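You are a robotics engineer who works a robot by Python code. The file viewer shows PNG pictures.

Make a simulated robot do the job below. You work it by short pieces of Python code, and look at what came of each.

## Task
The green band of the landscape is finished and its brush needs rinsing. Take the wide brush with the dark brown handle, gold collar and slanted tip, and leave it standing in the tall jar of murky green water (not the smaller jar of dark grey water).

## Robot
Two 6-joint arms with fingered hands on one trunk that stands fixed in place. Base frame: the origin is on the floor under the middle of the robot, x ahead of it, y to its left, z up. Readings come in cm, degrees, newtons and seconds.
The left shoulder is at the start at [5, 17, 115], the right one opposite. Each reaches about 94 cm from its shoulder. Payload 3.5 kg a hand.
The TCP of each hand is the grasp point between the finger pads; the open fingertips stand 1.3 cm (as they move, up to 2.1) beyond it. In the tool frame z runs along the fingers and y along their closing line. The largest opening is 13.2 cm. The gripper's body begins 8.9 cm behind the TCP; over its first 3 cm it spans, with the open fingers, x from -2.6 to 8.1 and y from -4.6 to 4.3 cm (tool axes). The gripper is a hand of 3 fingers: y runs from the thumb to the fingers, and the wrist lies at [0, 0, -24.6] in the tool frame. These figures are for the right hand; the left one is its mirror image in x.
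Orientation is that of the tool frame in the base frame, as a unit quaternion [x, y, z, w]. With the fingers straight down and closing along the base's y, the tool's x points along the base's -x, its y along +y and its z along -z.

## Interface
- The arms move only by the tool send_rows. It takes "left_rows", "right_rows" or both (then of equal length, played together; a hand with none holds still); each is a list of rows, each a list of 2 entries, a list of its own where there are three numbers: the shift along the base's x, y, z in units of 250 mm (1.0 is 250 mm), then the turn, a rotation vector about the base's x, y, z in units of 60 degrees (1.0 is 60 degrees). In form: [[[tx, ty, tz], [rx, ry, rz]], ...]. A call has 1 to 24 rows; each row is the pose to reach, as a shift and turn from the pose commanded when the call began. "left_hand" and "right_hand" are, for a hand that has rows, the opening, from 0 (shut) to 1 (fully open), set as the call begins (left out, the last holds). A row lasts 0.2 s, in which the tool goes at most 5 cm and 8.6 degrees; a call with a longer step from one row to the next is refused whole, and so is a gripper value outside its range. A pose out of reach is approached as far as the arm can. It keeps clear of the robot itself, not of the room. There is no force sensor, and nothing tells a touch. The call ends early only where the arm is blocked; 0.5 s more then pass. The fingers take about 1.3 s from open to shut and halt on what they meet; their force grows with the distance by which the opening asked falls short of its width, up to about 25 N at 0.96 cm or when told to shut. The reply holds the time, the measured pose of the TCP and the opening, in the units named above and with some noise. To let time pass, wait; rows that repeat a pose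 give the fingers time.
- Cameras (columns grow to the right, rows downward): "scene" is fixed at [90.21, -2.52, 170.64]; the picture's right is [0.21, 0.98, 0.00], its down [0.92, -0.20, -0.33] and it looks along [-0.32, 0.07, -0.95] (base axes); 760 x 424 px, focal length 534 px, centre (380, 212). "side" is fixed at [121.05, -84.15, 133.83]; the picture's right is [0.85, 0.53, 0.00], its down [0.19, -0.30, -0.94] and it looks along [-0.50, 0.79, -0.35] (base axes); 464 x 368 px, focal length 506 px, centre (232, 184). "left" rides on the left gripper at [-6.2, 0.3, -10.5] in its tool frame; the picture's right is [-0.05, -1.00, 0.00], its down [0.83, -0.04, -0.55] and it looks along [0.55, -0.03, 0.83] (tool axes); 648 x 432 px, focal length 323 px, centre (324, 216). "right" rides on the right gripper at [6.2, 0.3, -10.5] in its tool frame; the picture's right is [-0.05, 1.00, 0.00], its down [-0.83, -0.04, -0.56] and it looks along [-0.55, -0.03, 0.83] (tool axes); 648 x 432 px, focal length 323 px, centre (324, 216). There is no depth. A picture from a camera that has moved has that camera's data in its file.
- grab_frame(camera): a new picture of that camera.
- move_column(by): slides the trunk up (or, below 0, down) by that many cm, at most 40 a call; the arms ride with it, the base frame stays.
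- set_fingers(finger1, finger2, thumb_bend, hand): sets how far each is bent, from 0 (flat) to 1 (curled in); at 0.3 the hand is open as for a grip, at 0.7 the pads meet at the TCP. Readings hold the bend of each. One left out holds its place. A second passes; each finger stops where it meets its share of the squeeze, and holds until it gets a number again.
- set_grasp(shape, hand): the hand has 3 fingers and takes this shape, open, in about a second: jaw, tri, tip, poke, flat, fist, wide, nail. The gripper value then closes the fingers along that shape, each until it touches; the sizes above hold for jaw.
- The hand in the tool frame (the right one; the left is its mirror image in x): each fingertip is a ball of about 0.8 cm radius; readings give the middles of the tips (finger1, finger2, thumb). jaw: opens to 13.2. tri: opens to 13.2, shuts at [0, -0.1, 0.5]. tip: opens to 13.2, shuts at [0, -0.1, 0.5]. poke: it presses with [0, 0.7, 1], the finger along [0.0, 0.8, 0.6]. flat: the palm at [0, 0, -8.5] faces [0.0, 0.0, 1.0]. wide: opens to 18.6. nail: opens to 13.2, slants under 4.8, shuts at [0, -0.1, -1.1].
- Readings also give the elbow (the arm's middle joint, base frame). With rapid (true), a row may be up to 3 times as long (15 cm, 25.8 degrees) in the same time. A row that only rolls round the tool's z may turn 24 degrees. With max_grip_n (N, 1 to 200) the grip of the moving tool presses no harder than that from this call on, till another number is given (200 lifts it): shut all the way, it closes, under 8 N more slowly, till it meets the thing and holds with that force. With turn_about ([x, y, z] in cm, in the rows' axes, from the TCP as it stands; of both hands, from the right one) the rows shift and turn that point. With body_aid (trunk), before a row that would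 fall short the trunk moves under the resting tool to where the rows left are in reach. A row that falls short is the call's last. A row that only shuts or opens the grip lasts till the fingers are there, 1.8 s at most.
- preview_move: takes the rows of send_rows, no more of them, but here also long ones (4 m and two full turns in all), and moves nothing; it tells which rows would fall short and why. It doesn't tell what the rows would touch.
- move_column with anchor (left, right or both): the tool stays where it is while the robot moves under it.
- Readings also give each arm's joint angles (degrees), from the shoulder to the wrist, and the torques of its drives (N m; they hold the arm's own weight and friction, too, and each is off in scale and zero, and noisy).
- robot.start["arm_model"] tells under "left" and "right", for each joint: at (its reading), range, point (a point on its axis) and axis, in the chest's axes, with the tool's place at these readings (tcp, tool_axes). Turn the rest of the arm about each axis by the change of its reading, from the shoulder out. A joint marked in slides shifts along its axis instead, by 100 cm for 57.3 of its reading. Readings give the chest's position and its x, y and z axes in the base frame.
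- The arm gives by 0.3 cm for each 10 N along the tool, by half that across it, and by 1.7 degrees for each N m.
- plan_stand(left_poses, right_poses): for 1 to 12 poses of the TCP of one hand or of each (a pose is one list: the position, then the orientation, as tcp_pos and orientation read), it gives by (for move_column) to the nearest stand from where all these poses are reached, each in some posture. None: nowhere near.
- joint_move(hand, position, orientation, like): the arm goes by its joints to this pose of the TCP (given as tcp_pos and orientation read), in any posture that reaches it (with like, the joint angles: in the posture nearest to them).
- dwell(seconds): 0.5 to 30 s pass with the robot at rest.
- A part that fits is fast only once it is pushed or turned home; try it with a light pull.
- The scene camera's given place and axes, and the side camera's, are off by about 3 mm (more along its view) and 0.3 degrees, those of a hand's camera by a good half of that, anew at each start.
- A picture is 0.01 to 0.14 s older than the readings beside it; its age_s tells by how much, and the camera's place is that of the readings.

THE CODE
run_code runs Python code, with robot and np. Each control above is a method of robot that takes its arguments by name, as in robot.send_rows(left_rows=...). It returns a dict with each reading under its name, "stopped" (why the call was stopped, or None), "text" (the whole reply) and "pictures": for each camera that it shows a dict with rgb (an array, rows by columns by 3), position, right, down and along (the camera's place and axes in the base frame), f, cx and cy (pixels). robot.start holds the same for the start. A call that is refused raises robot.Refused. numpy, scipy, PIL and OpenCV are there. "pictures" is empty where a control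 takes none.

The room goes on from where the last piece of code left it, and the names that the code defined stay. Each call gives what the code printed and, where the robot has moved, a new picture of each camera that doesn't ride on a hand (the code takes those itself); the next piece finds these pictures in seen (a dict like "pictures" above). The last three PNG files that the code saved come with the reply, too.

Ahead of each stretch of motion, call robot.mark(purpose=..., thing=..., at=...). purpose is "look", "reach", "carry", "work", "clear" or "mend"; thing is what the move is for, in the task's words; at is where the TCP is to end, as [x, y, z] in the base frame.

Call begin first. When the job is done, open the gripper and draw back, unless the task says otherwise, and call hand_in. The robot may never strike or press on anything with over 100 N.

Request:
begin()

```text
The code runs in /workdir/runs/start0.
time_s: 0.0
left_tcp_pos: [59.01, 32.43, 111.72]
left_orientation: [0.0, 1.0, 0.001, -0.001]
left_finger_gap: 13.18
left_shape: jaw
left_bend: [0.3, 0.3, 0.3]
left_fingertips: [[-1.25, 7.36, 0.49], [1.25, 7.36, 0.46], [-0.05, -7.47, 0.43]]
left_joint angles: [16.0, 111.0, 0.0, 10.3, 0.0, -110.9, 73.9]
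left_joint torques: [0.51, 12.64, -0.49, 9.03, 0.01, 0.04, -0.04]
left_elbow: [49.72, 30.17, 132.85]
right_tcp_pos: [59.16, -17.6, 115.65]
right_orientation: [0.001, 1.0, 0.0, 0.0]
right_finger_gap: 13.16
right_shape: jaw
right_bend: [0.3, 0.3, 0.3]
right_fingertips: [[1.23, 7.41, 0.56], [-1.17, 7.37, 0.52], [0.02, -7.6, 0.44]]
right_joint angles: [0.7, 115.2, 0.0, 10.1, 0.0, -115.1, -90.6]
right_joint torques: [0.5, 10.25, -0.22, 8.69, 0.0, 0.08, 0.01]
right_elbow: [49.87, -17.35, 136.37]
trunk travel left (down, up): [-63.5, 7.5]
chest position: [0.25, 0.14, 114.82]
chest axes: [[1.0, -0.0002, -0.001], [0.0002, 1.0, -0.0002], [0.001, 0.0002, 1.0]]
at 0 s; pictures: scene, side
```

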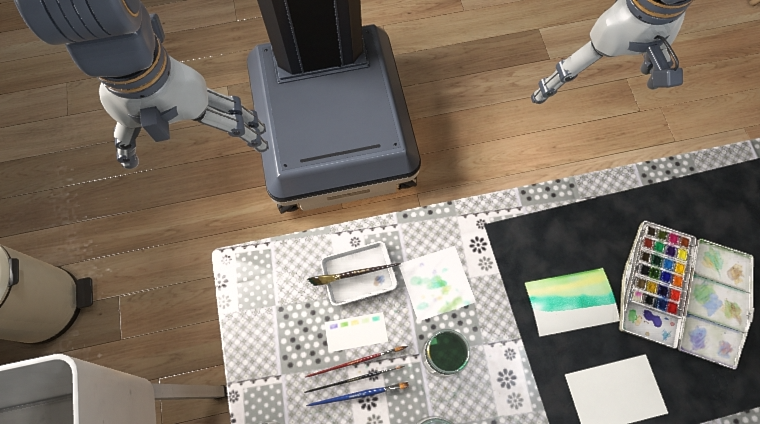

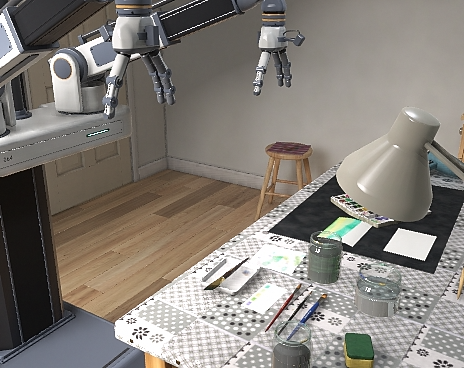

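```python
from PIL import Image
import cv2, json
print(robot.start.keys())
print(robot.start['arm_model'])
P={}
for c in ['scene','side','left','right']:
    r=robot.grab_frame(camera=c)
    P[c]=r['pictures'][c]
    print(c,{k:v for k,v in P[c].items() if k!='rgb'})
def save(pic,name,box=None,s=1):
    im=Image.fromarray(pic['rgb'])
    if box: im=im.crop(box)
    im=im.resize((int(im.width*s),int(im.height*s)),Image.LANCZOS)
    im.save(name)
save(P['scene'],'a.png',(280,210,520,424),5)
save(P['side'],'b.png',(180,200,440,368),5)
save(P['right'],'c.png',None,2)
```

```text
dict_keys(['stopped', 'text', 'time_s', 'left_tcp_pos', 'left_orientation', 'left_finger_gap', 'left_shape', 'left_bend', 'left_fingertips', 'left_joint angles', 'left_joint torques', 'left_elbow', 'right_tcp_pos', 'right_orientation', 'right_finger_gap', 'right_shape', 'right_bend', 'right_fingertips', 'right_joint angles', 'right_joint torques', 'right_elbow', 'trunk travel left (down, up)', 'chest position', 'chest axes', 'pictures', 'arm_model'])
{'left': {'at': [16.04, 110.95, 0.0, 10.28, -0.01, -110.94, 73.95], 'range': [[-107.0, 107.0], [38.0, 138.0], [0.0, 0.0], [0.0, 16.0], [-164.0, 164.0], [-115.0, 115.0], [-172.0, 172.0]], 'point': [[4.9, 16.98, -12.92], [4.88, 16.98, 0.08], [31.8, 24.72, 10.84], [49.69, 29.86, 17.99], [49.69, 29.86, 17.99], [58.66, 32.44, 21.57], [58.67, 32.45, 15.07]], 'axis': [[-0.001, -0.0002, 1.0], [0.2764, -0.9611, 0.0001], [0.0, 0.0, 0.0], [0.8972, 0.258, 0.3585], [-0.8972, -0.258, -0.3585], [0.2764, -0.961, -0.0001], [-0.0011, -0.0004, 1.0]], 'slides': [False, False, False, True, False, False, False], 'tcp': [58.69, 32.45, -3.06], 'tool_axes': [[-1.0, 0.0001, -0.0011], [0.0001, 1.0, 0.0004], [0.0011, 0.0004, -1.0]]}, 'right': {'at': [0.66, 115.15, 0.0, 10.12, -0.04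, -115.1, -90.62], 'range': [[-107.0, 107.0], [38.0, 138.0], [0.0, 0.0], [0.0, 16.0], [-164.0, 164.0], [-115.0, 115.0], [-172.0, 172.0]], 'point': [[4.9, -17.02, -12.92], [4.88, -17.02, 0.08], [32.02, -17.34, 12.85], [49.82, -17.54, 21.23], [49.82, -17.54, 21.23], [58.86, -17.65, 25.49], [58.88, -17.65, 18.99]], 'axis': [[0.001, 0.0002, -1.0], [-0.0114, -0.9999, -0.0002], [0.0, 0.0, 0.0], [0.9047, -0.0104, 0.4259], [0.9047, -0.0104, 0.4259], [-0.0117, -0.9999, 0.0003], [0.0019, -0.0004, -1.0]], 'slides': [False, False, False, True, False, False, False], 'tcp': [58.91, -17.65, 0.86], 'tool_axes': [[-1.0, 0.0008, -0.0019], [0.0008, 1.0, -0.0004], [0.0019, -0.0004, -1.0]]}}
scene {'position': array([ 90.21,  -2.52, 170.64]), 'right': array([0.2083, 0.9781, 0.    ]), 'down': array([ 0.9246, -0.1969, -0.3261]), 'along': array([-0.3189,  0.0679, -0.9453]), 'f': 533.7, 'cx': 380.0, 'cy': 212.0, 'age_s': 0.099}
side {'position': array([121.05, -84.15, 133.83]), 'right': array([0.8456, 0.5339, 0.    ]), 'down': array([ 0.1867, -0.2957, -0.9369]), 'along': array([-0.5002,  0.7922, -0.3497]), 'f': 505.5, 'cx': 232.0, 'cy': 184.0, 'age_s': 0.089}
left {'position': array([ 65.07,  32.62, 122.11]), 'right': array([ 5.040e-02, -9.988e-01,  3.000e-04]), 'down': array([-0.8299, -0.0417,  0.5563]), 'along': array([-0.5556, -0.0283, -0.8309]), 'f': 322.6, 'cx': 324.0, 'cy': 216.0, 'age_s': 0.03}
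right {'position': array([ 52.88, -17.37, 126.12]), 'right': array([ 5.310e-02,  9.986e-01, -7.000e-04]), 'down': array([ 0.8305, -0.0438,  0.5553]), 'along': array([ 0.5545, -0.03  , -0.8317]), 'f': 322.6, 'cx': 324.0, 'cy': 216.0, 'age_s': 0.024}
at 0 s; pictures: a.png, b.png, c.png
```

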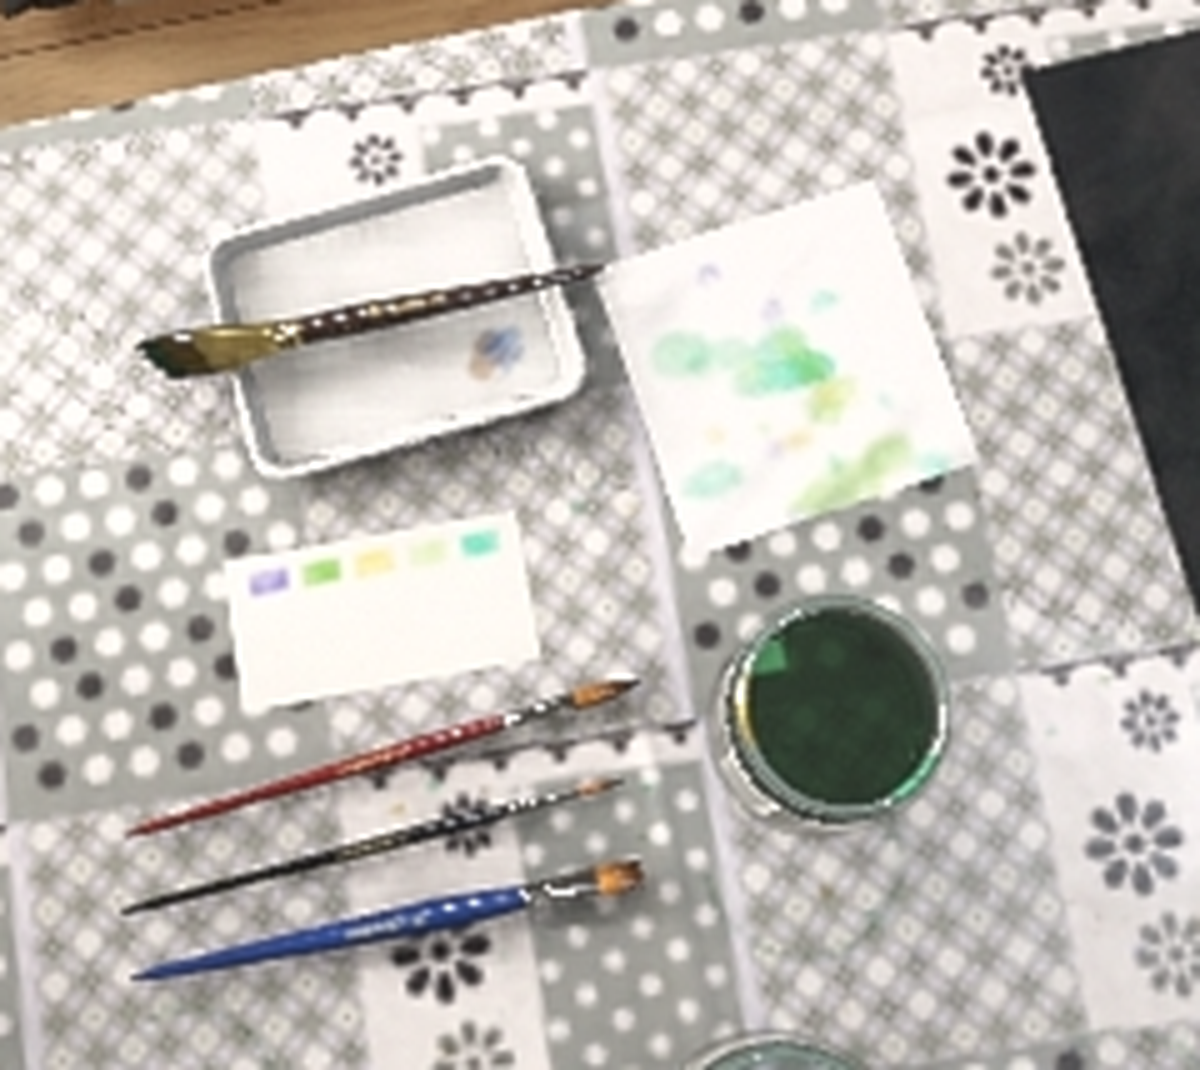

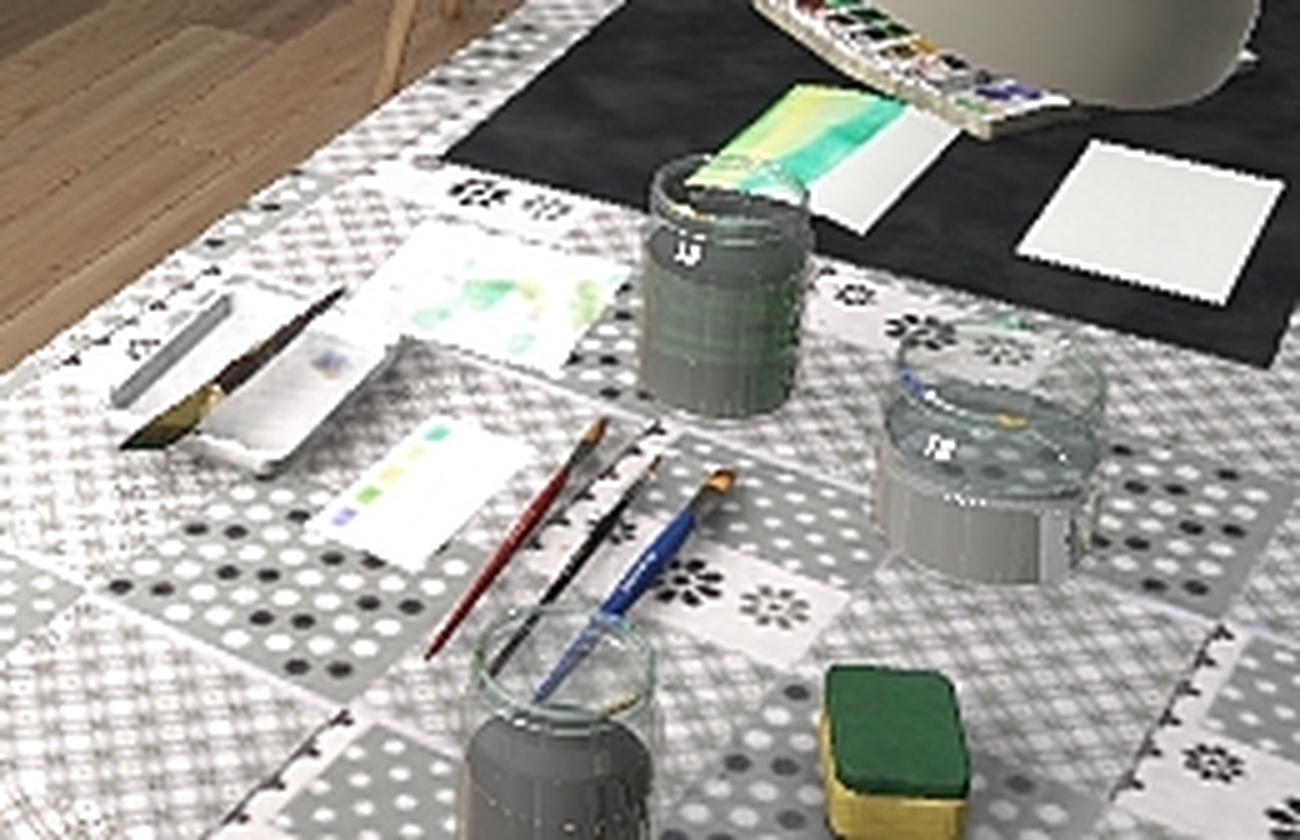

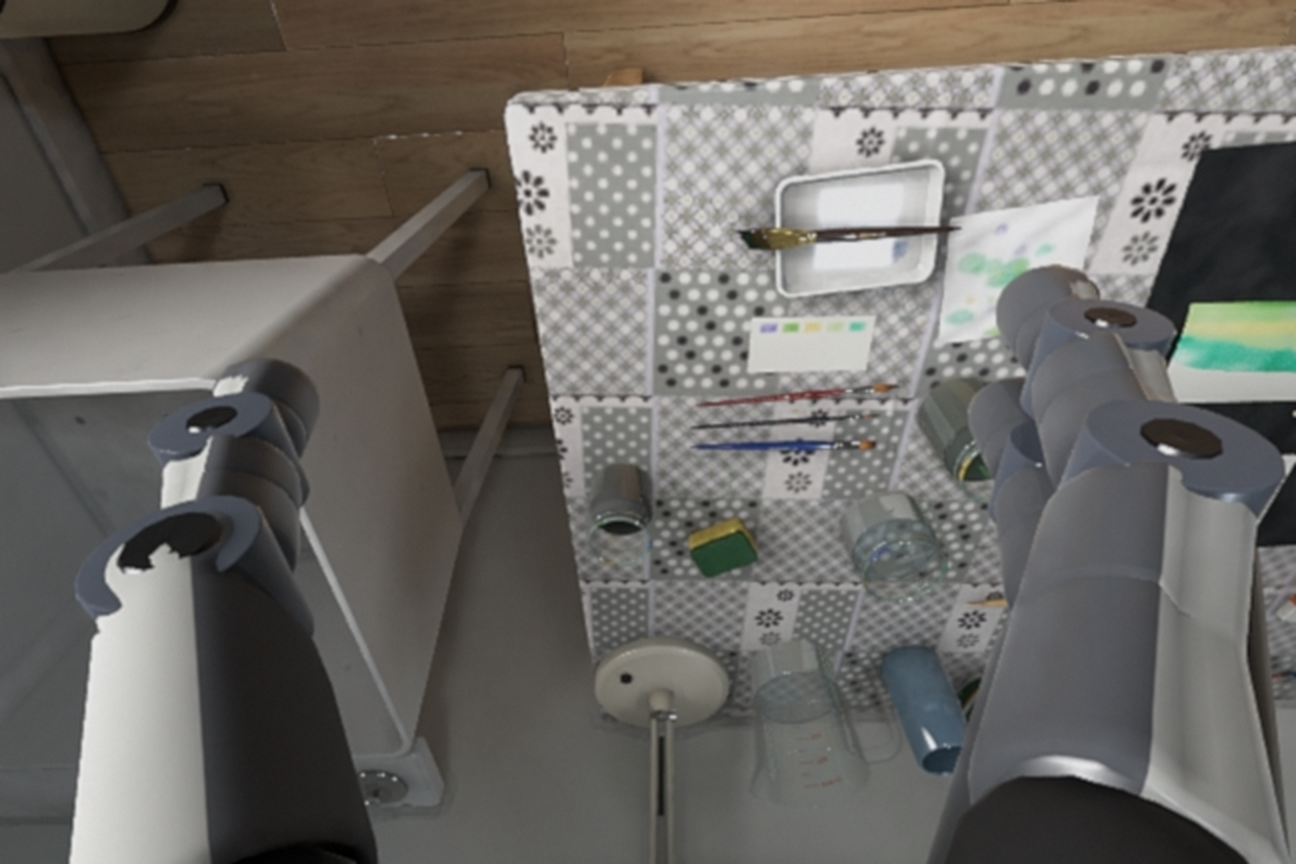

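```python
save(P['left'],'a.png',None,2)
save(P['right'],'b.png',(350,60,520,260),6)
save(P['side'],'c.png',None,3)
```

```text
at 0 s; pictures: a.png, b.png, c.png
```

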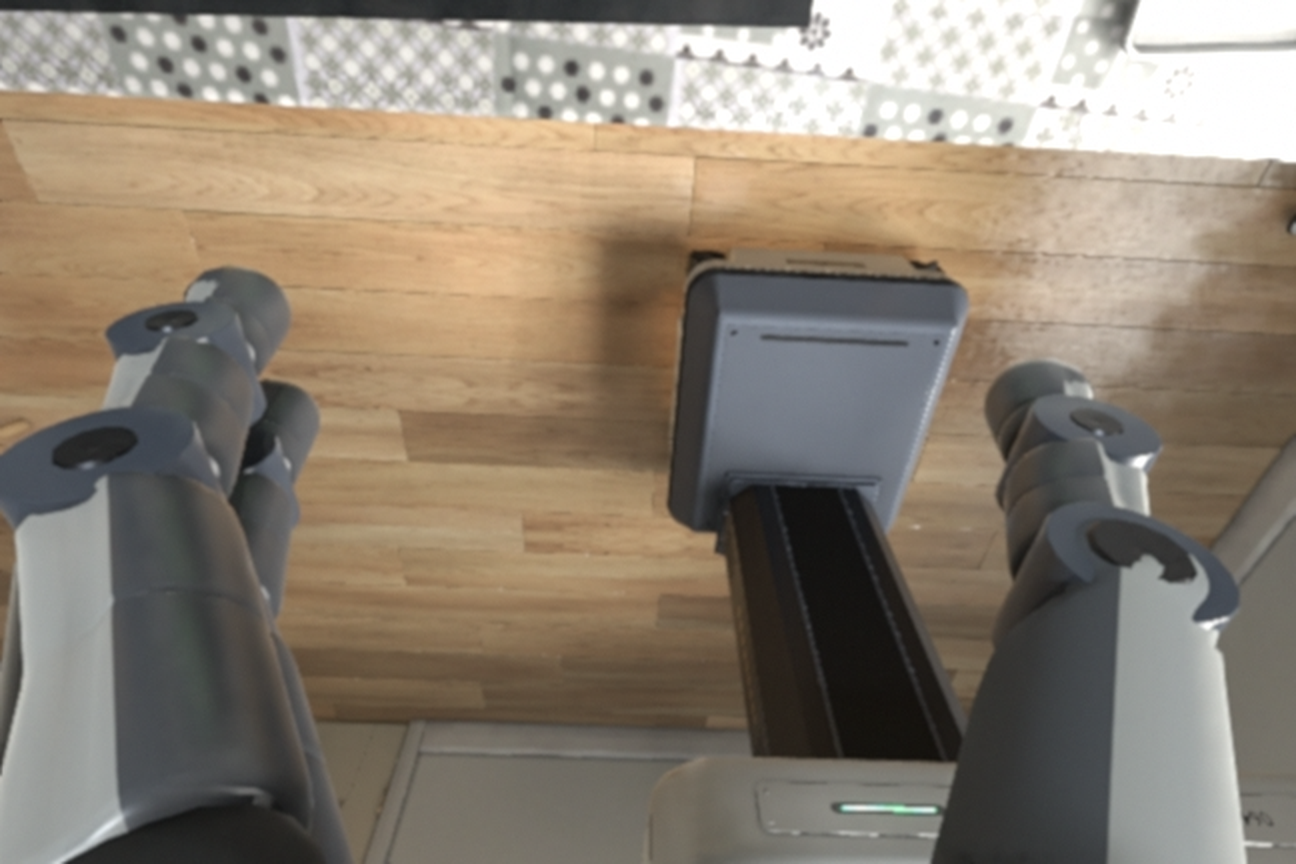

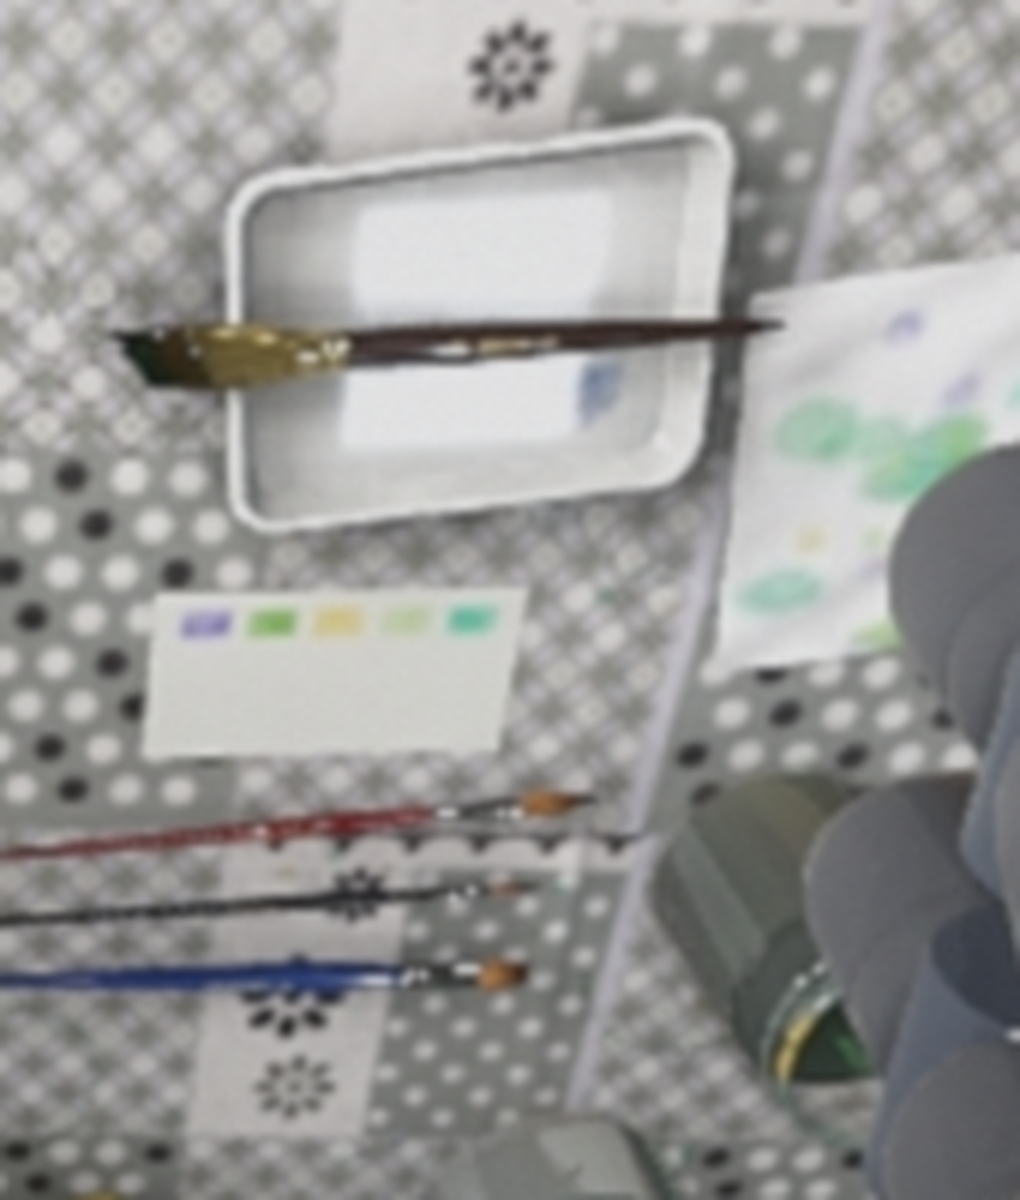

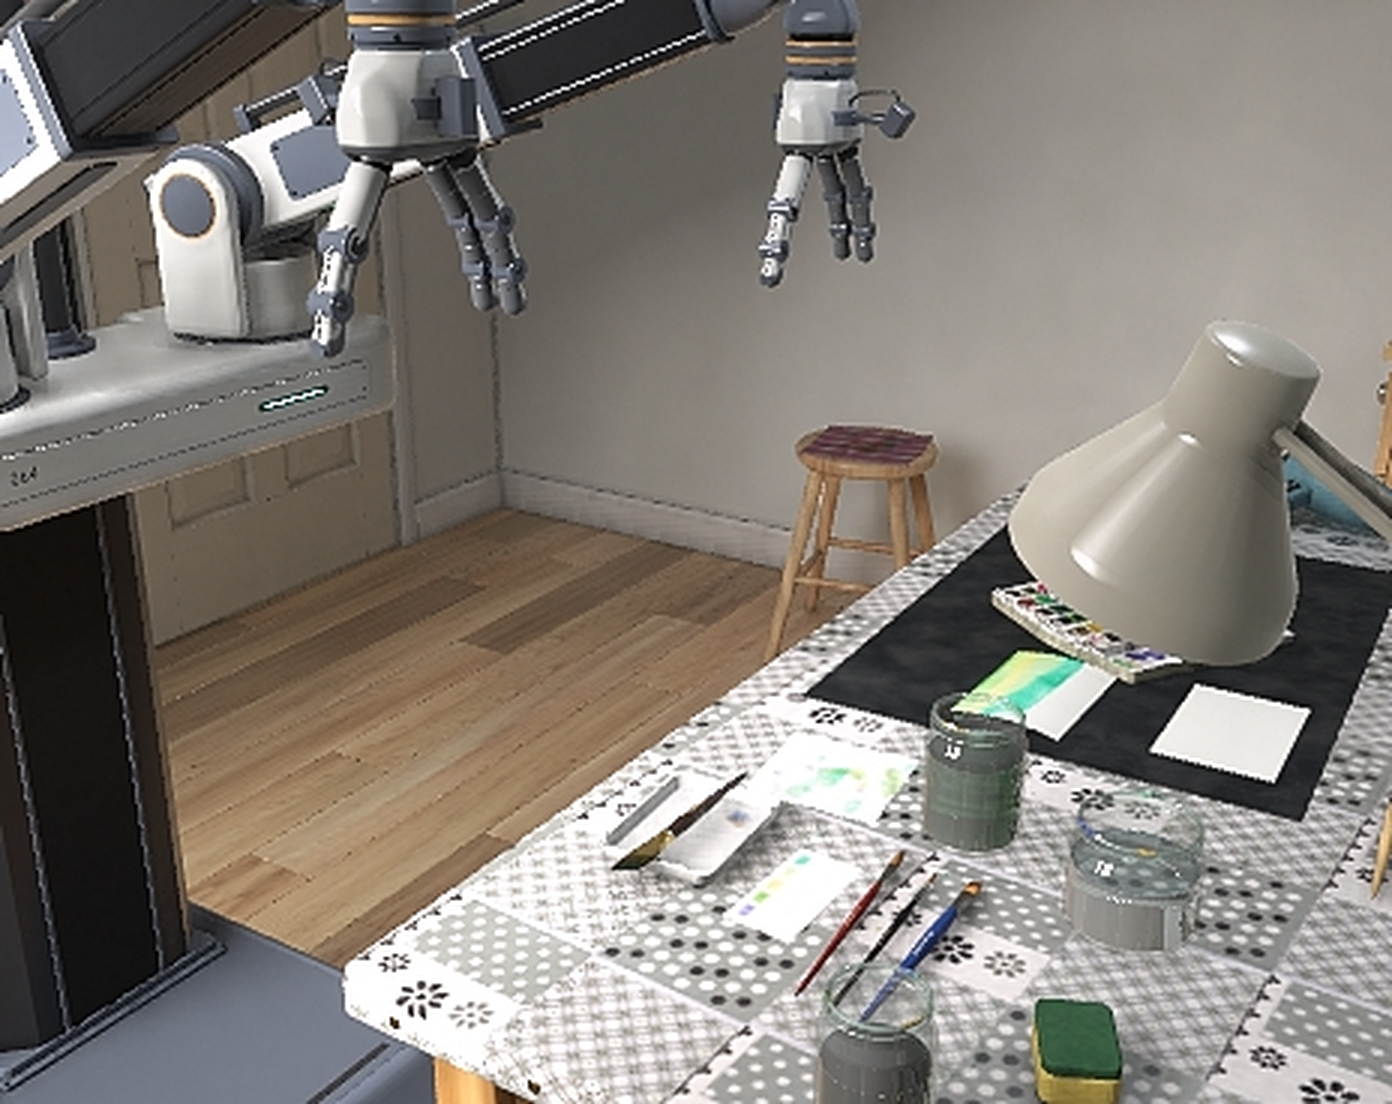

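```python
def ray(p,u,v):
    d=p['along']+p['right']*(u-p['cx'])/p['f']+p['down']*(v-p['cy'])/p['f']
    return np.array(p['position'],float),d/np.linalg.norm(d)
def tri(obs):
    A=np.zeros((3,3));b=np.zeros(3);R=[]
    for p,u,v in obs:
        o,d=ray(p,u,v);M=np.eye(3)-np.outer(d,d);A+=M;b+=M@o;R.append((o,M))
    x=np.linalg.solve(A,b)
    return x.round(2),[round(float(np.linalg.norm(M@(x-o))),2) for o,M in R]
def onz(p,u,v,z):
    o,d=ray(p,u,v);return o+d*(z-o[2])/d[2]
def proj(p,x):
    d=np.array(x,float)-p['position'];z=d@p['along']
    return np.array([p['cx']+p['f']*(d@p['right'])/z,p['cy']+p['f']*(d@p['down'])/z])
S=lambda u,v:(P['scene'],280+u/5,210+v/5)
D=lambda u,v:(P['side'],180+u/5,200+v/5)
Rr=lambda u,v:(P['right'],350+u/6,60+v/6)
for n,o in dict(tip=[S(138,347),D(120,447),Rr(112,335)],end=[S(606,268),D(345,289),Rr(785,324)],junc=[S(302,330),D(218,385),Rr(348,348)],
  cTL=[S(226,562),D(305,525),Rr(155,594)],cBR=[S(540,657),D(535,445),Rr(497,750)],cBL=[S(245,712),D(415,572),Rr(143,757)],
  purple=[S(268,581),D(343,516),Rr(205,624)],teal=[S(479,543),D(436,433),Rr(472,619)],
  redend=[S(128,834),D(428,658)],bluetip=[S(620,877),D(720,481),Rr(500,974)],
  dishBL=[S(268,472),D(268,468),Rr(250,525)],dishBR=[S(580,388),D(400,340),Rr(690,475)],dishTL=[S(210,252),D(112,402),Rr(238,195)],spot=[S(500,347),D(325,358),Rr(600,385)],
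  jar=[S(838,707),D(732,188)]).items():
    print(n,*tri(o))
save(P['scene'],'a.png',(410,315,490,390),12)
save(P['side'],'b.png',(295,220,360,295),12)
save(P['scene'],'c.png',(295,230,415,320),10)
```

```text
tip [ 68.06 -11.15  76.82] [0.26, 0.2, 0.33]
end [68.74  5.93 76.48] [0.14, 0.19, 0.24]
junc [68.77 -5.18 76.93] [0.17, 0.32, 0.39]
cTL [75.99 -9.54 75.  ] [0.18, 0.19, 0.3]
cBR [81.43  0.67 75.16] [0.25, 0.17, 0.19]
cBL [81.23 -9.77 74.9 ] [0.12, 0.14, 0.21]
purple [76.96 -8.15 75.02] [0.14, 0.16, 0.24]
teal [77.2  -0.56 75.01] [0.16, 0.14, 0.19]
redend [ 84.45 -14.35  75.16] [0.07, 0.07]
bluetip [89.28  1.74 75.56] [0.13, 0.11, 0.18]
dishBL [73.35 -7.46 75.89] [0.16, 0.28, 0.13]
dishBR [72.74  4.21 75.99] [0.16, 0.04, 0.15]
dishTL [65.08 -7.98 76.31] [0.19, 0.39, 0.49]
spot [70.41  1.68 75.47] [0.29, 0.15, 0.19]
jar [86.03  9.15 85.14] [0.06, 0.06]
at 0 s; pictures: a.png, b.png, c.png
```

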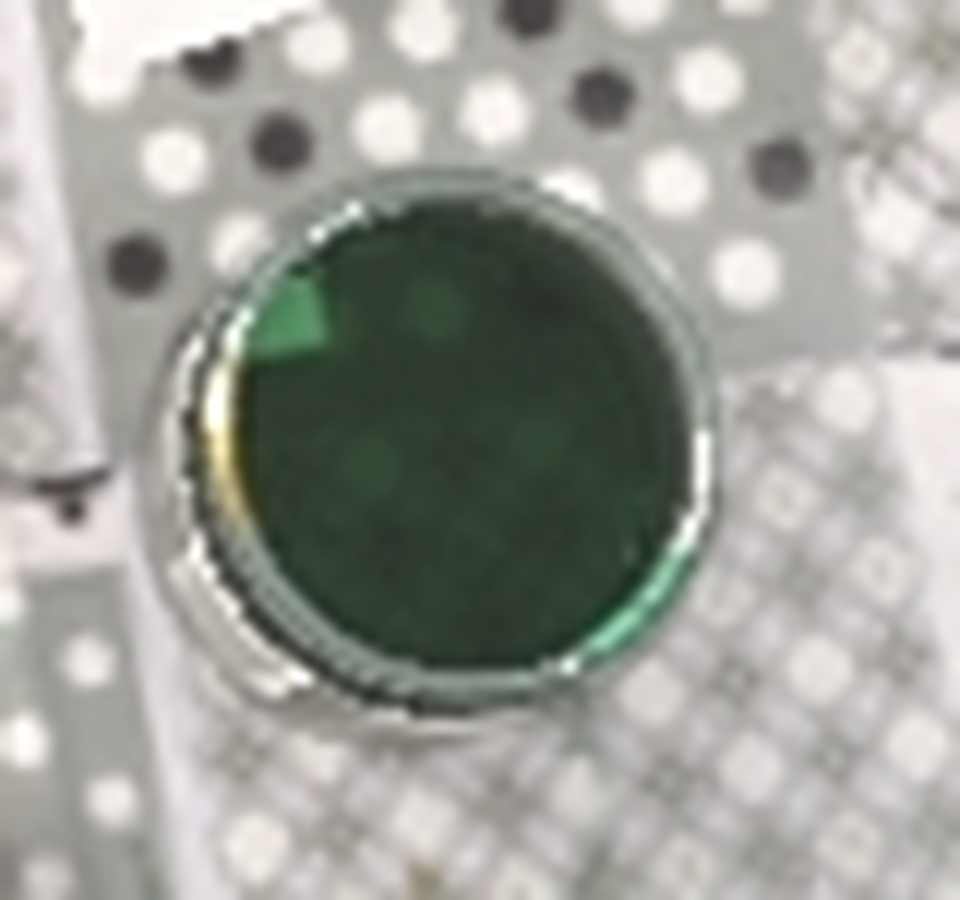

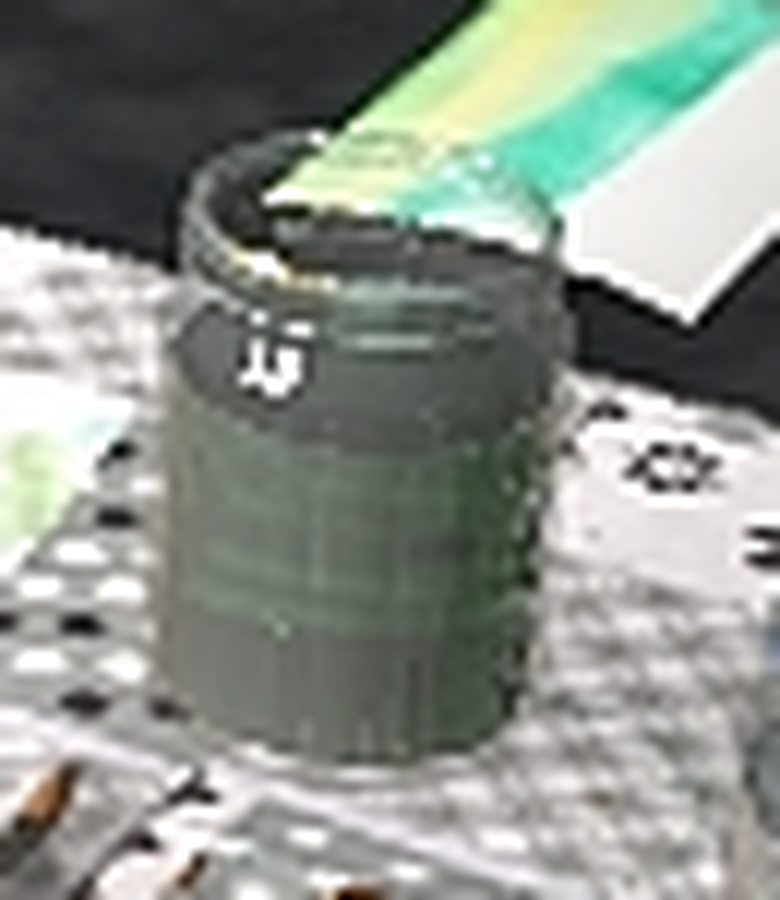

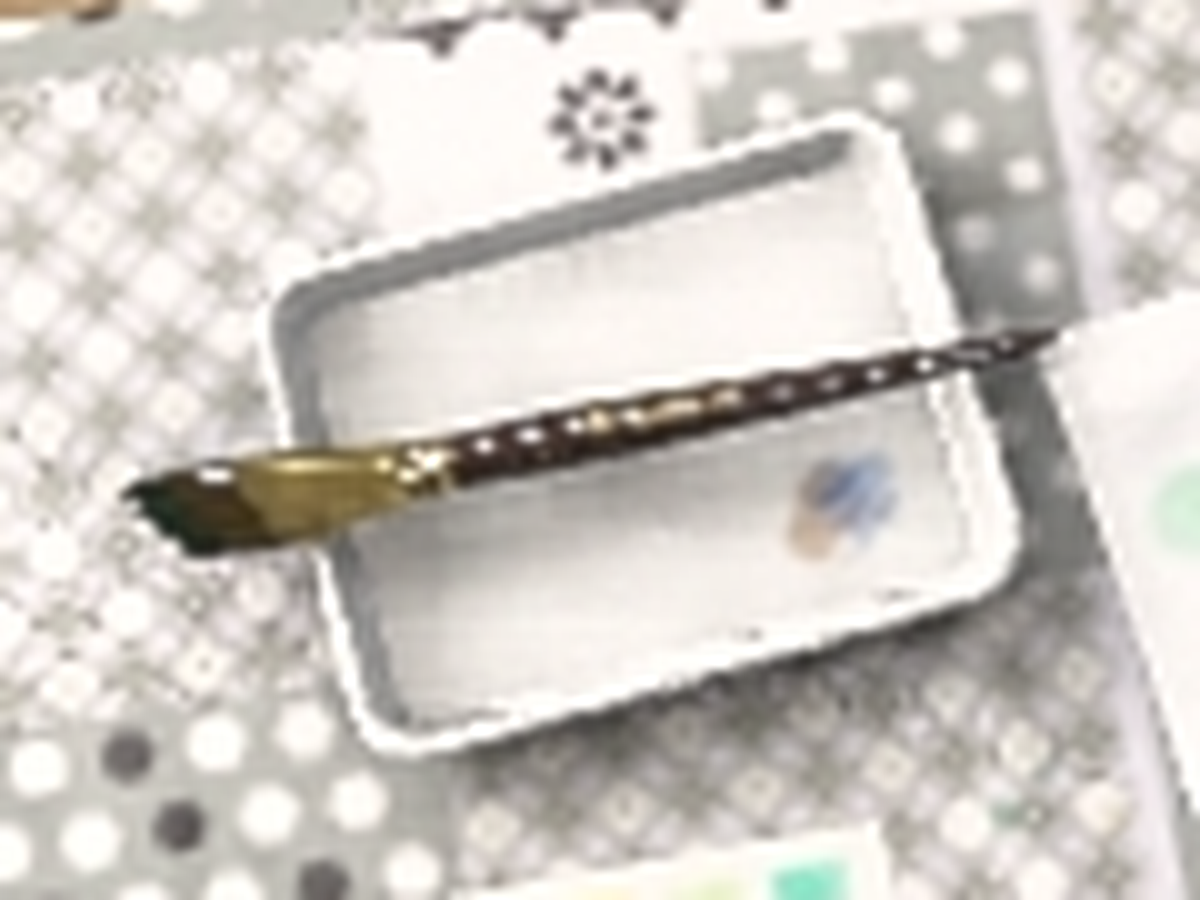

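```python
from scipy.spatial.transform import Rotation as Rot, Slerp
def mkrows(p0,R0,poses):
    return [[list(map(float,(np.array(p)-p0)/25)),list(map(float,(R*R0.inv()).as_rotvec(degrees=True)/60))] for p,R in poses]
def steps(p0,R0,poses):
    a=[];pp,RR=p0,R0
    for p,R in poses:
        a.append((round(float(np.linalg.norm(p-pp)),2),round(float(np.degrees((R*RR.inv()).magnitude())),1)));pp,RR=p,R
    return a
def ease(t): return t*t*(3-2*t)
def show(r):
    for k in ['stopped','time_s','right_tcp_pos','right_orientation','right_finger_gap','right_bend','right_fingertips','right_joint angles','right_joint torques','chest position']: print(k,r.get(k))
cp=np.array(robot.start['right_tcp_pos']);cR=Rot.from_quat(robot.start['right_orientation'])
Rg=Rot.from_matrix(np.array([[0,1,0],[1,0,0],[0,0,-1]]).T)
ph=np.array([68.75,0.9,82.5])
N=17
sl=Slerp([0,1],Rot.concatenate([cR,Rg]))
poses=[]
for i in range(1,N+1):
    t=i/N
    p=cp+(ph-cp)*np.array([ease(min(1,t*1.1)),ease(min(1,t*1.1)),ease(t)])
    poses.append((p,sl(ease(t))))
print(steps(cp,cR,poses))
print(robot.preview_move(right_rows=mkrows(cp,cR,poses))['text'])
def Rrel(psi,alpha): return Rot.from_euler('z',psi-90,degrees=True)*Rot.from_euler('x',90-alpha,degrees=True)*Rg
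test=[(ph,Rg),(np.array([68.75,.9,76.9]),Rg),(np.array([70,2,88]),Rg),(np.array([85,8.5,99]),Rrel(30,15)),(np.array([87,10,87]),Rrel(30,15))]
print(robot.preview_move(right_rows=mkrows(cp,cR,test))['text'])
print('lamp base',onz(P['right'],330,340,77))
for u,v in [(205,252),(270,478),(585,385),(515,155)]: print(onz(*S(u,v),76.3).round(2))
```

```text
[(0.41, 0.9), (1.17, 2.5), (1.83, 4.0), (2.38, 5.2), (2.82, 6.2), (3.16, 6.9), (3.39, 7.5), (3.52, 7.8), (3.54, 7.9), (3.46, 7.8), (3.27, 7.5), (2.98, 6.9), (2.59, 6.2), (2.11, 5.2), (1.54, 4.0), (0.94, 2.5), (0.33, 0.9)]
every row is in reach
right fingertips at the last pose, as now bent (base frame): [[76.0, 2.1, 82.1], [76.0, -0.3, 82.1], [61.1, 0.9, 82.2]]
every row is in reach
right fingertips at the last pose, as now bent (base frame): [[91.3, 4.0, 88.1], [90.7, 3.6, 85.8], [83.4, 16.7, 87.0]]
lamp base [122.37389274 -19.61541907  77.        ]
[65.24 -8.14 76.3 ]
[73.77 -7.31 76.3 ]
[72.85  4.27 76.3 ]
[64.01  3.62 76.3 ]
at 0 s; pictures: scene, side
```

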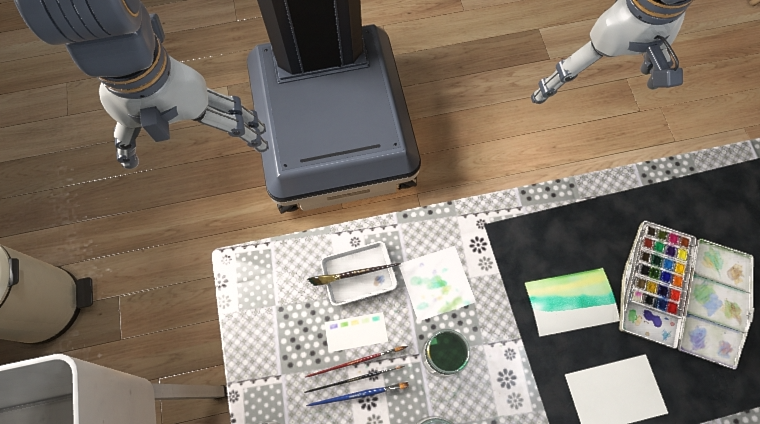

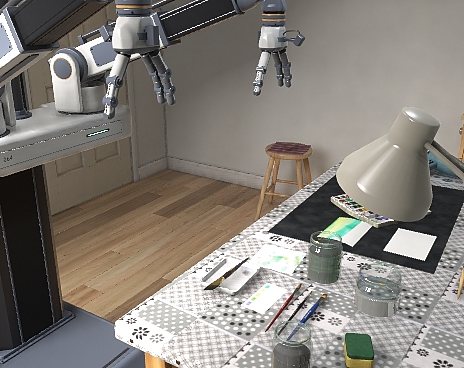

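```python
robot.mark(purpose="reach",thing="wide brush with the dark brown handle",at=[68.75,0.9,76.9])
r=robot.send_rows(right_rows=mkrows(cp,cR,poses),right_hand=0.17)
cp,cR=poses[-1]
show(r)
H={c:robot.grab_frame(camera=c)['pictures'][c] for c in ['right','side','scene']}
print({k:v for k,v in H['right'].items() if k!='rgb'})
save(H['right'],'a.png',None,2)
save(H['side'],'b.png',(180,200,300,310),9)
```

```text
stopped None
time_s 4.5
right_tcp_pos [68.71, 0.76, 82.46]
right_orientation [0.707, 0.707, -0.001, 0.002]
right_finger_gap 2.2
right_bend [0.64, 0.64, 0.63]
right_fingertips [[1.22, 1.85, 0.52], [-1.16, 1.89, 0.54], [0.01, -1.94, 0.37]]
right_joint angles [-15.7, 83.3, 0.0, 14.0, -0.3, -83.3, 15.8]
right_joint torques [0.46, 13.0, -0.47, -3.14, 0.01, 0.1, 0.06]
chest position [0.26, 0.17, 114.82]
{'position': array([68.98,  6.97, 92.95]), 'right': array([ 0.9986, -0.0532,  0.0031]), 'down': array([-0.0457, -0.827 ,  0.5604]), 'along': array([-0.0272, -0.5597, -0.8282]), 'f': 322.6, 'cx': 324.0, 'cy': 216.0, 'age_s': 0.03}
at 5 s; pictures: scene, side, a.png, b.png
```

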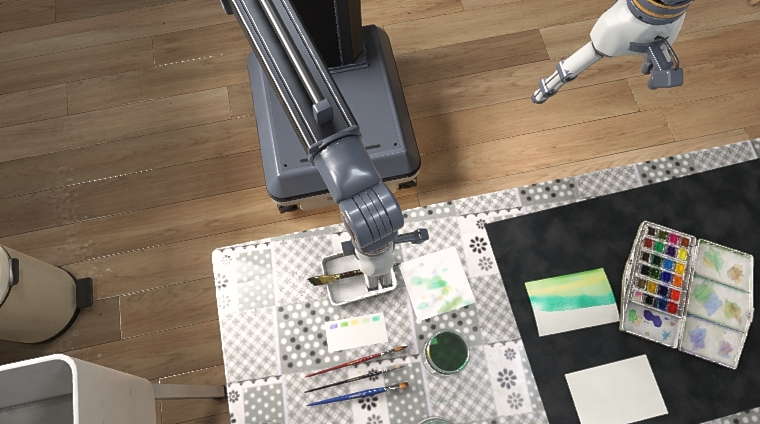

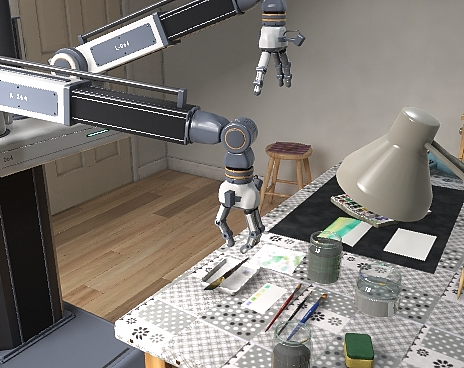

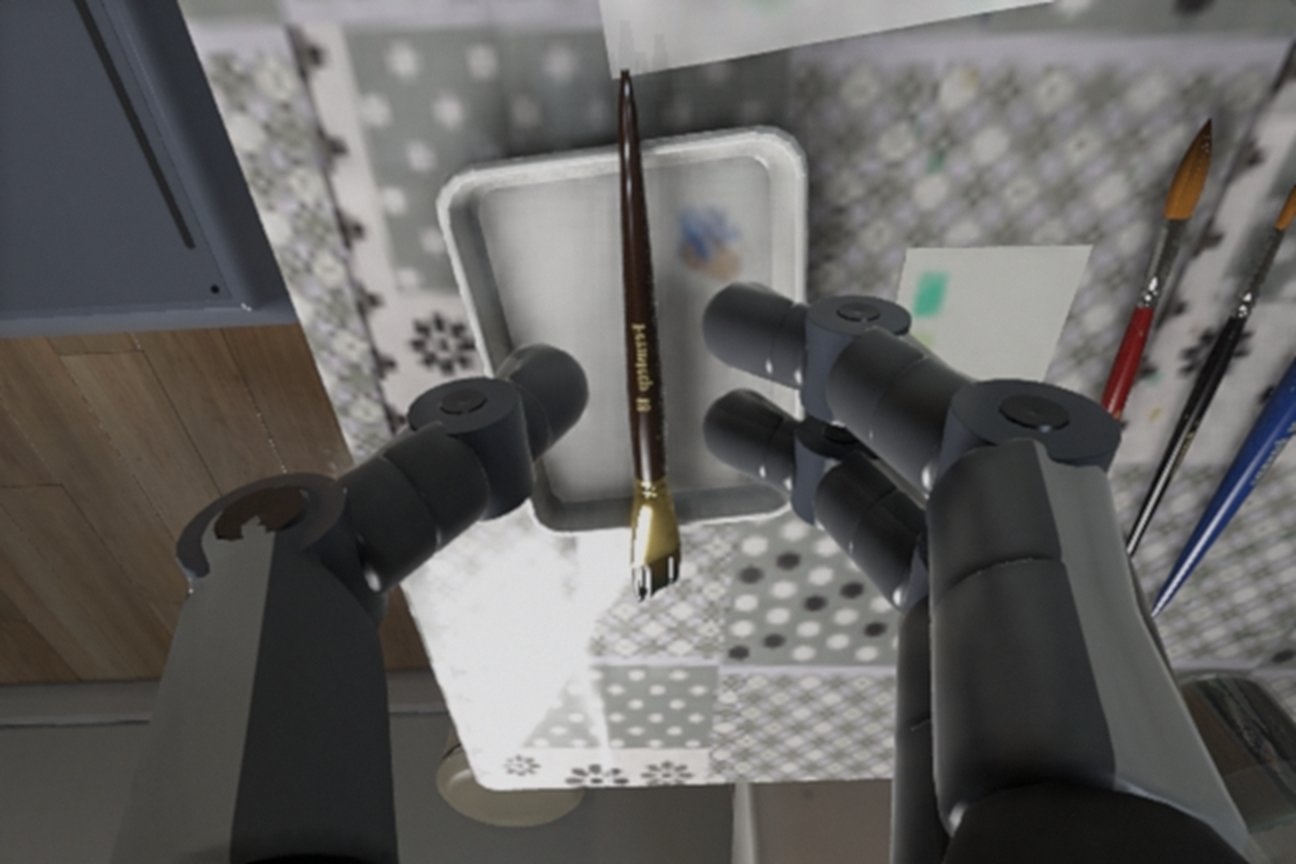

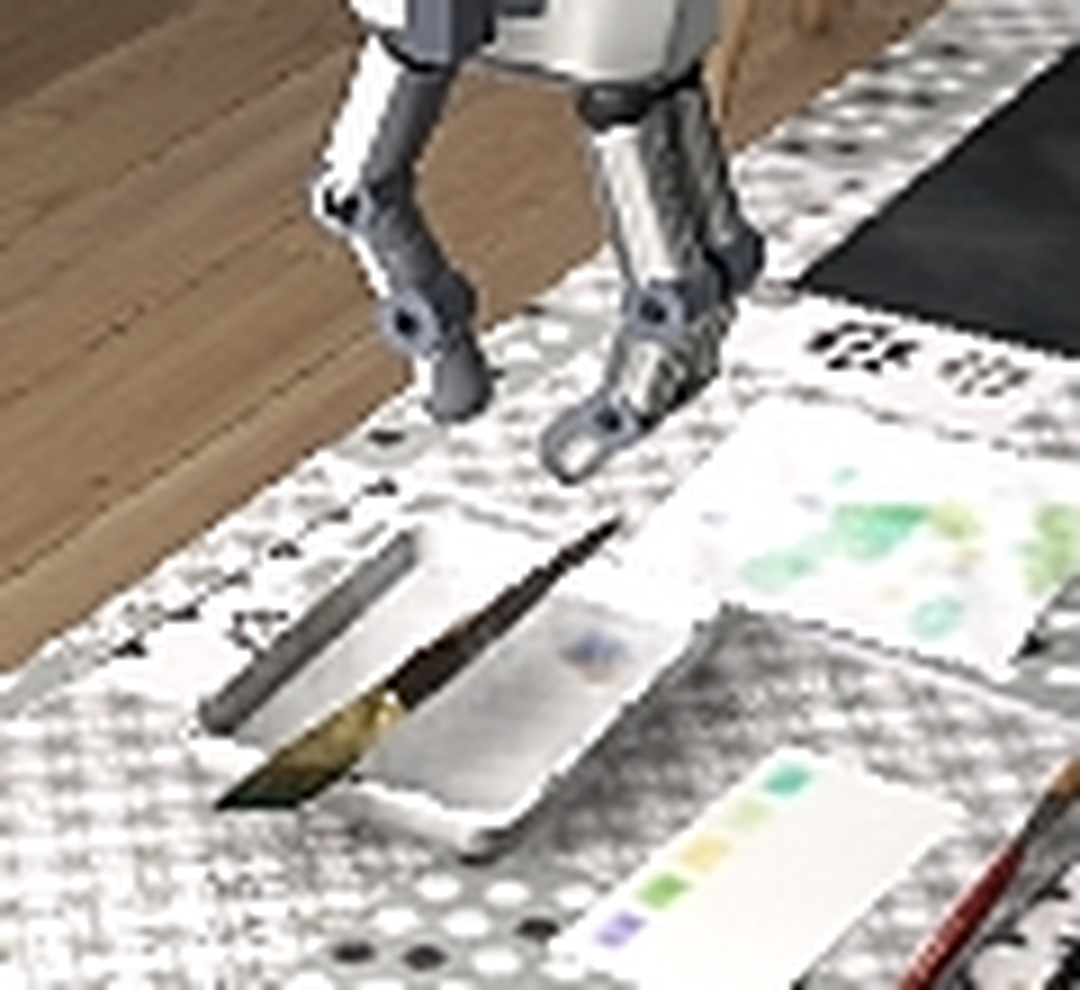

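```python
Hh=lambda u,v:(H['right'],u/2,v/2)
for n,o in dict(end=[S(606,268),D(345,289),Rr(785,324),Hh(626,69)],end2=[Rr(785,324),Hh(626,69)],junc=[S(302,330),D(218,385),Rr(348,348),Hh(650,481)],junc2=[Rr(348,348),Hh(650,481)],
  teal=[S(479,543),D(436,433),Rr(472,619),Hh(931,293)],teal2=[Rr(472,619),Hh(931,293)],spot=[S(500,347),D(325,358),Rr(600,385),Hh(709,233)],spot2=[Rr(600,385),Hh(709,233)],
  cTR=[S(515,511),Rr(528,588),Hh(906,248)],cBR=[S(540,657),Rr(497,750),Hh(1092,245)],flower=[S(376,160),Rr(512,66),Hh(443,342)],text=[Rr(505,338),Hh(642,368)]).items():
    print(n,*tri(o))
save(H['right'],'a.png',(200,20,440,320),4)
for z in (76.4,76.7):
  for u,v in [(626,69),(630,150),(636,250),(641,330),(646,410),(650,481),(656,570)]: print(onz(*Hh(u,v),z).round(2))
print('rim',[onz(*Hh(u,v),76.2).round(2) for u,v in [(560,152),(700,133),(560,170),(700,152)]], [onz(*Hh(u,v),75.3).round(2) for u,v in [(560,180),(700,162)]])
# finger tips check
pt=np.array(r['right_tcp_pos']);Rt=Rot.from_quat(r['right_orientation'])
for f in r['right_fingertips']:
    w=pt+Rt.apply(f);print(w.round(2),proj(H['right'],w)*2,(proj(H['side'],w)-[180,200])*9)
```

```text
end [68.68  5.82 76.57] [0.24, 0.23, 0.19, 0.27]
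end2 [68.47  5.65 76.68] [0.0, 0.0]
junc [68.69 -5.29 77.13] [0.29, 0.37, 0.35, 0.34]
junc2 [68.38 -5.49 77.2 ] [0.05, 0.05]
teal [77.13 -0.6  75.  ] [0.22, 0.17, 0.13, 0.21]
teal2 [76.97 -0.7  75.02] [0.03, 0.03]
spot [70.41  1.64 75.52] [0.3, 0.12, 0.21, 0.06]
spot2 [70.29  1.63 75.55] [0.11, 0.11]
cTR [76.28  0.81 74.71] [0.24, 0.07, 0.28]
cBR [81.49  0.61 74.74] [0.19, 0.08, 0.23]
flower [62.43 -1.47 74.8 ] [0.28, 0.08, 0.21]
text [68.36 -1.54 77.13] [0.05, 0.05]
[68.47  5.63 76.4 ]
[68.44  3.94 76.4 ]
[68.43  1.51 76.4 ]
[68.42 -0.76 76.4 ]
[68.42 -3.41 76.4 ]
[68.4  -6.15 76.4 ]
[ 68.41 -10.26  76.4 ]
[68.48  5.65 76.7 ]
[68.45  3.99 76.7 ]
[68.44  1.61 76.7 ]
[68.43 -0.62 76.7 ]
[68.43 -3.22 76.7 ]
[68.41 -5.91 76.7 ]
[68.42 -9.94 76.7 ]
rim [array([66.74,  3.95, 76.2 ]), array([70.13,  4.19, 76.2 ]), array([66.68,  3.53, 76.2 ]), array([70.12,  3.76, 76.2 ])] [array([66.53,  3.1 , 75.3 ]), array([70.18,  3.35, 75.3 ])]
[70.56  1.98 81.94] [746.36746941 317.04864211] [602.07828036 415.3059786 ]
[70.6  -0.4  81.93] [744.53022295 424.47159128] [553.12050753 454.87273586]
[66.77  0.77 82.09] [549.62442994 387.82021274] [445.32568166 391.07815535]
at 5 s; pictures: a.png
```

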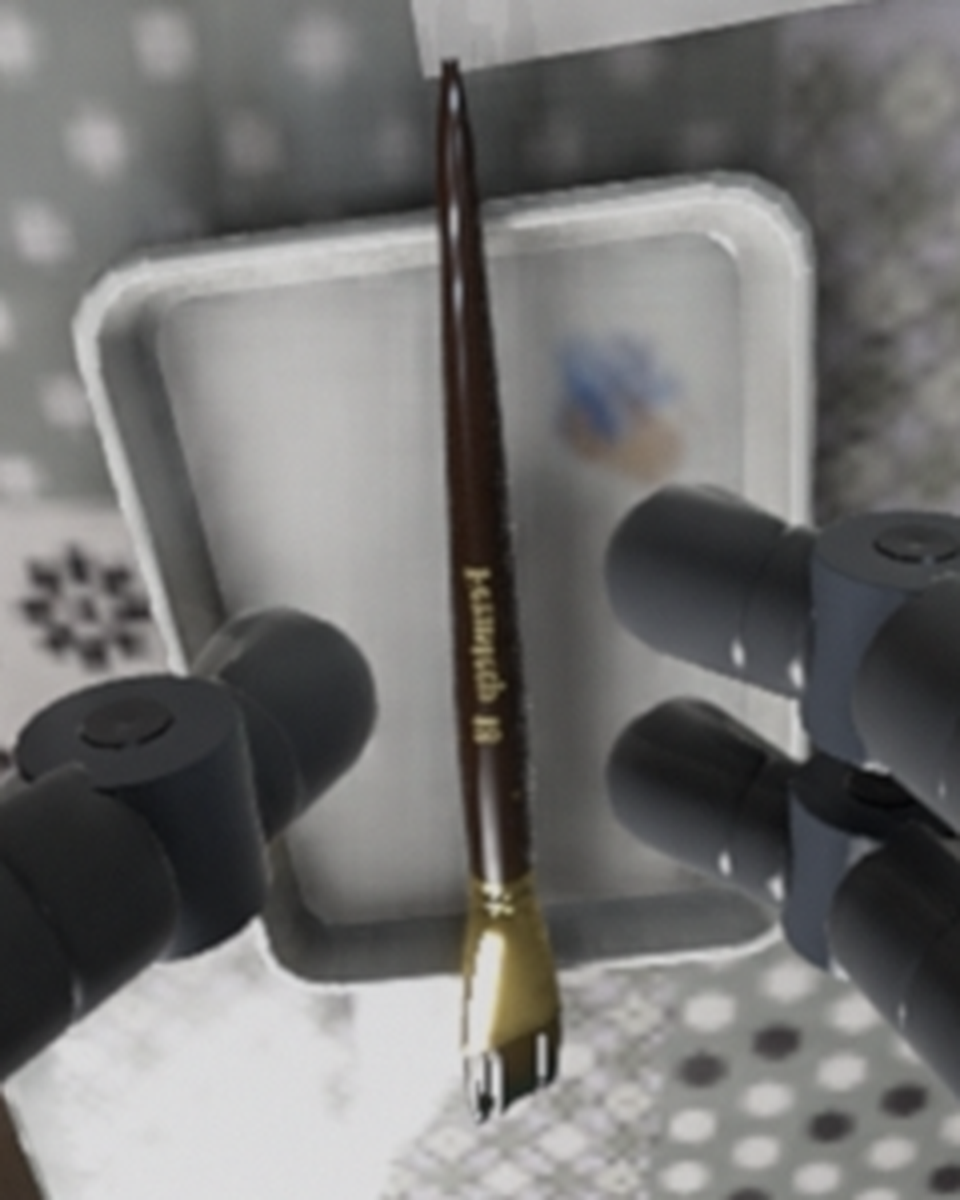

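```python
off=np.array([-0.04,-0.12,-0.04])
pg=np.array([68.47,1.25,77.02])-off
N=6
poses=[(cp+(pg-cp)*np.array([ease(min(1,i/N*1.6)),ease(min(1,i/N*1.6)),ease(i/N)]),Rg) for i in range(1,N+1)]
robot.mark(purpose="reach",thing="wide brush with the dark brown handle",at=[68.47,1.25,77.02])
r=robot.send_rows(right_rows=mkrows(cp,cR,poses))
cp,cR=poses[-1]
show(r)
G0=robot.grab_frame(camera='right')['pictures']['right']
save(G0,'a.png',None,2)
if r['stopped'] is None and np.linalg.norm(np.array(r['right_tcp_pos'])-[68.47,1.25,77.02])<0.25:
    r=robot.send_rows(right_rows=[[[0,0,0],[0,0,0]]],right_hand=0.0,max_grip_n=8)
    show(r)
G={c:robot.grab_frame(camera=c)['pictures'][c] for c in ['right','side']}
save(G['right'],'b.png',None,2)
save(G['side'],'c.png',(180,200,300,310),9)
```

```text
stopped None
time_s 6.2
right_tcp_pos [68.35, 1.41, 77.21]
right_orientation [0.707, 0.707, -0.001, 0.002]
right_finger_gap 2.2
right_bend [0.64, 0.64, 0.63]
right_fingertips [[1.22, 1.85, 0.52], [-1.16, 1.89, 0.54], [0.01, -1.94, 0.37]]
right_joint angles [-16.3, 78.8, 0.0, 14.4, -0.3, -78.7, 16.4]
right_joint torques [-0.04, 12.19, -0.38, -5.63, -0.05, 0.07, 0.14]
chest position [0.26, 0.17, 114.81]
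at 6 s; pictures: scene, side, a.png, b.png, c.png
```

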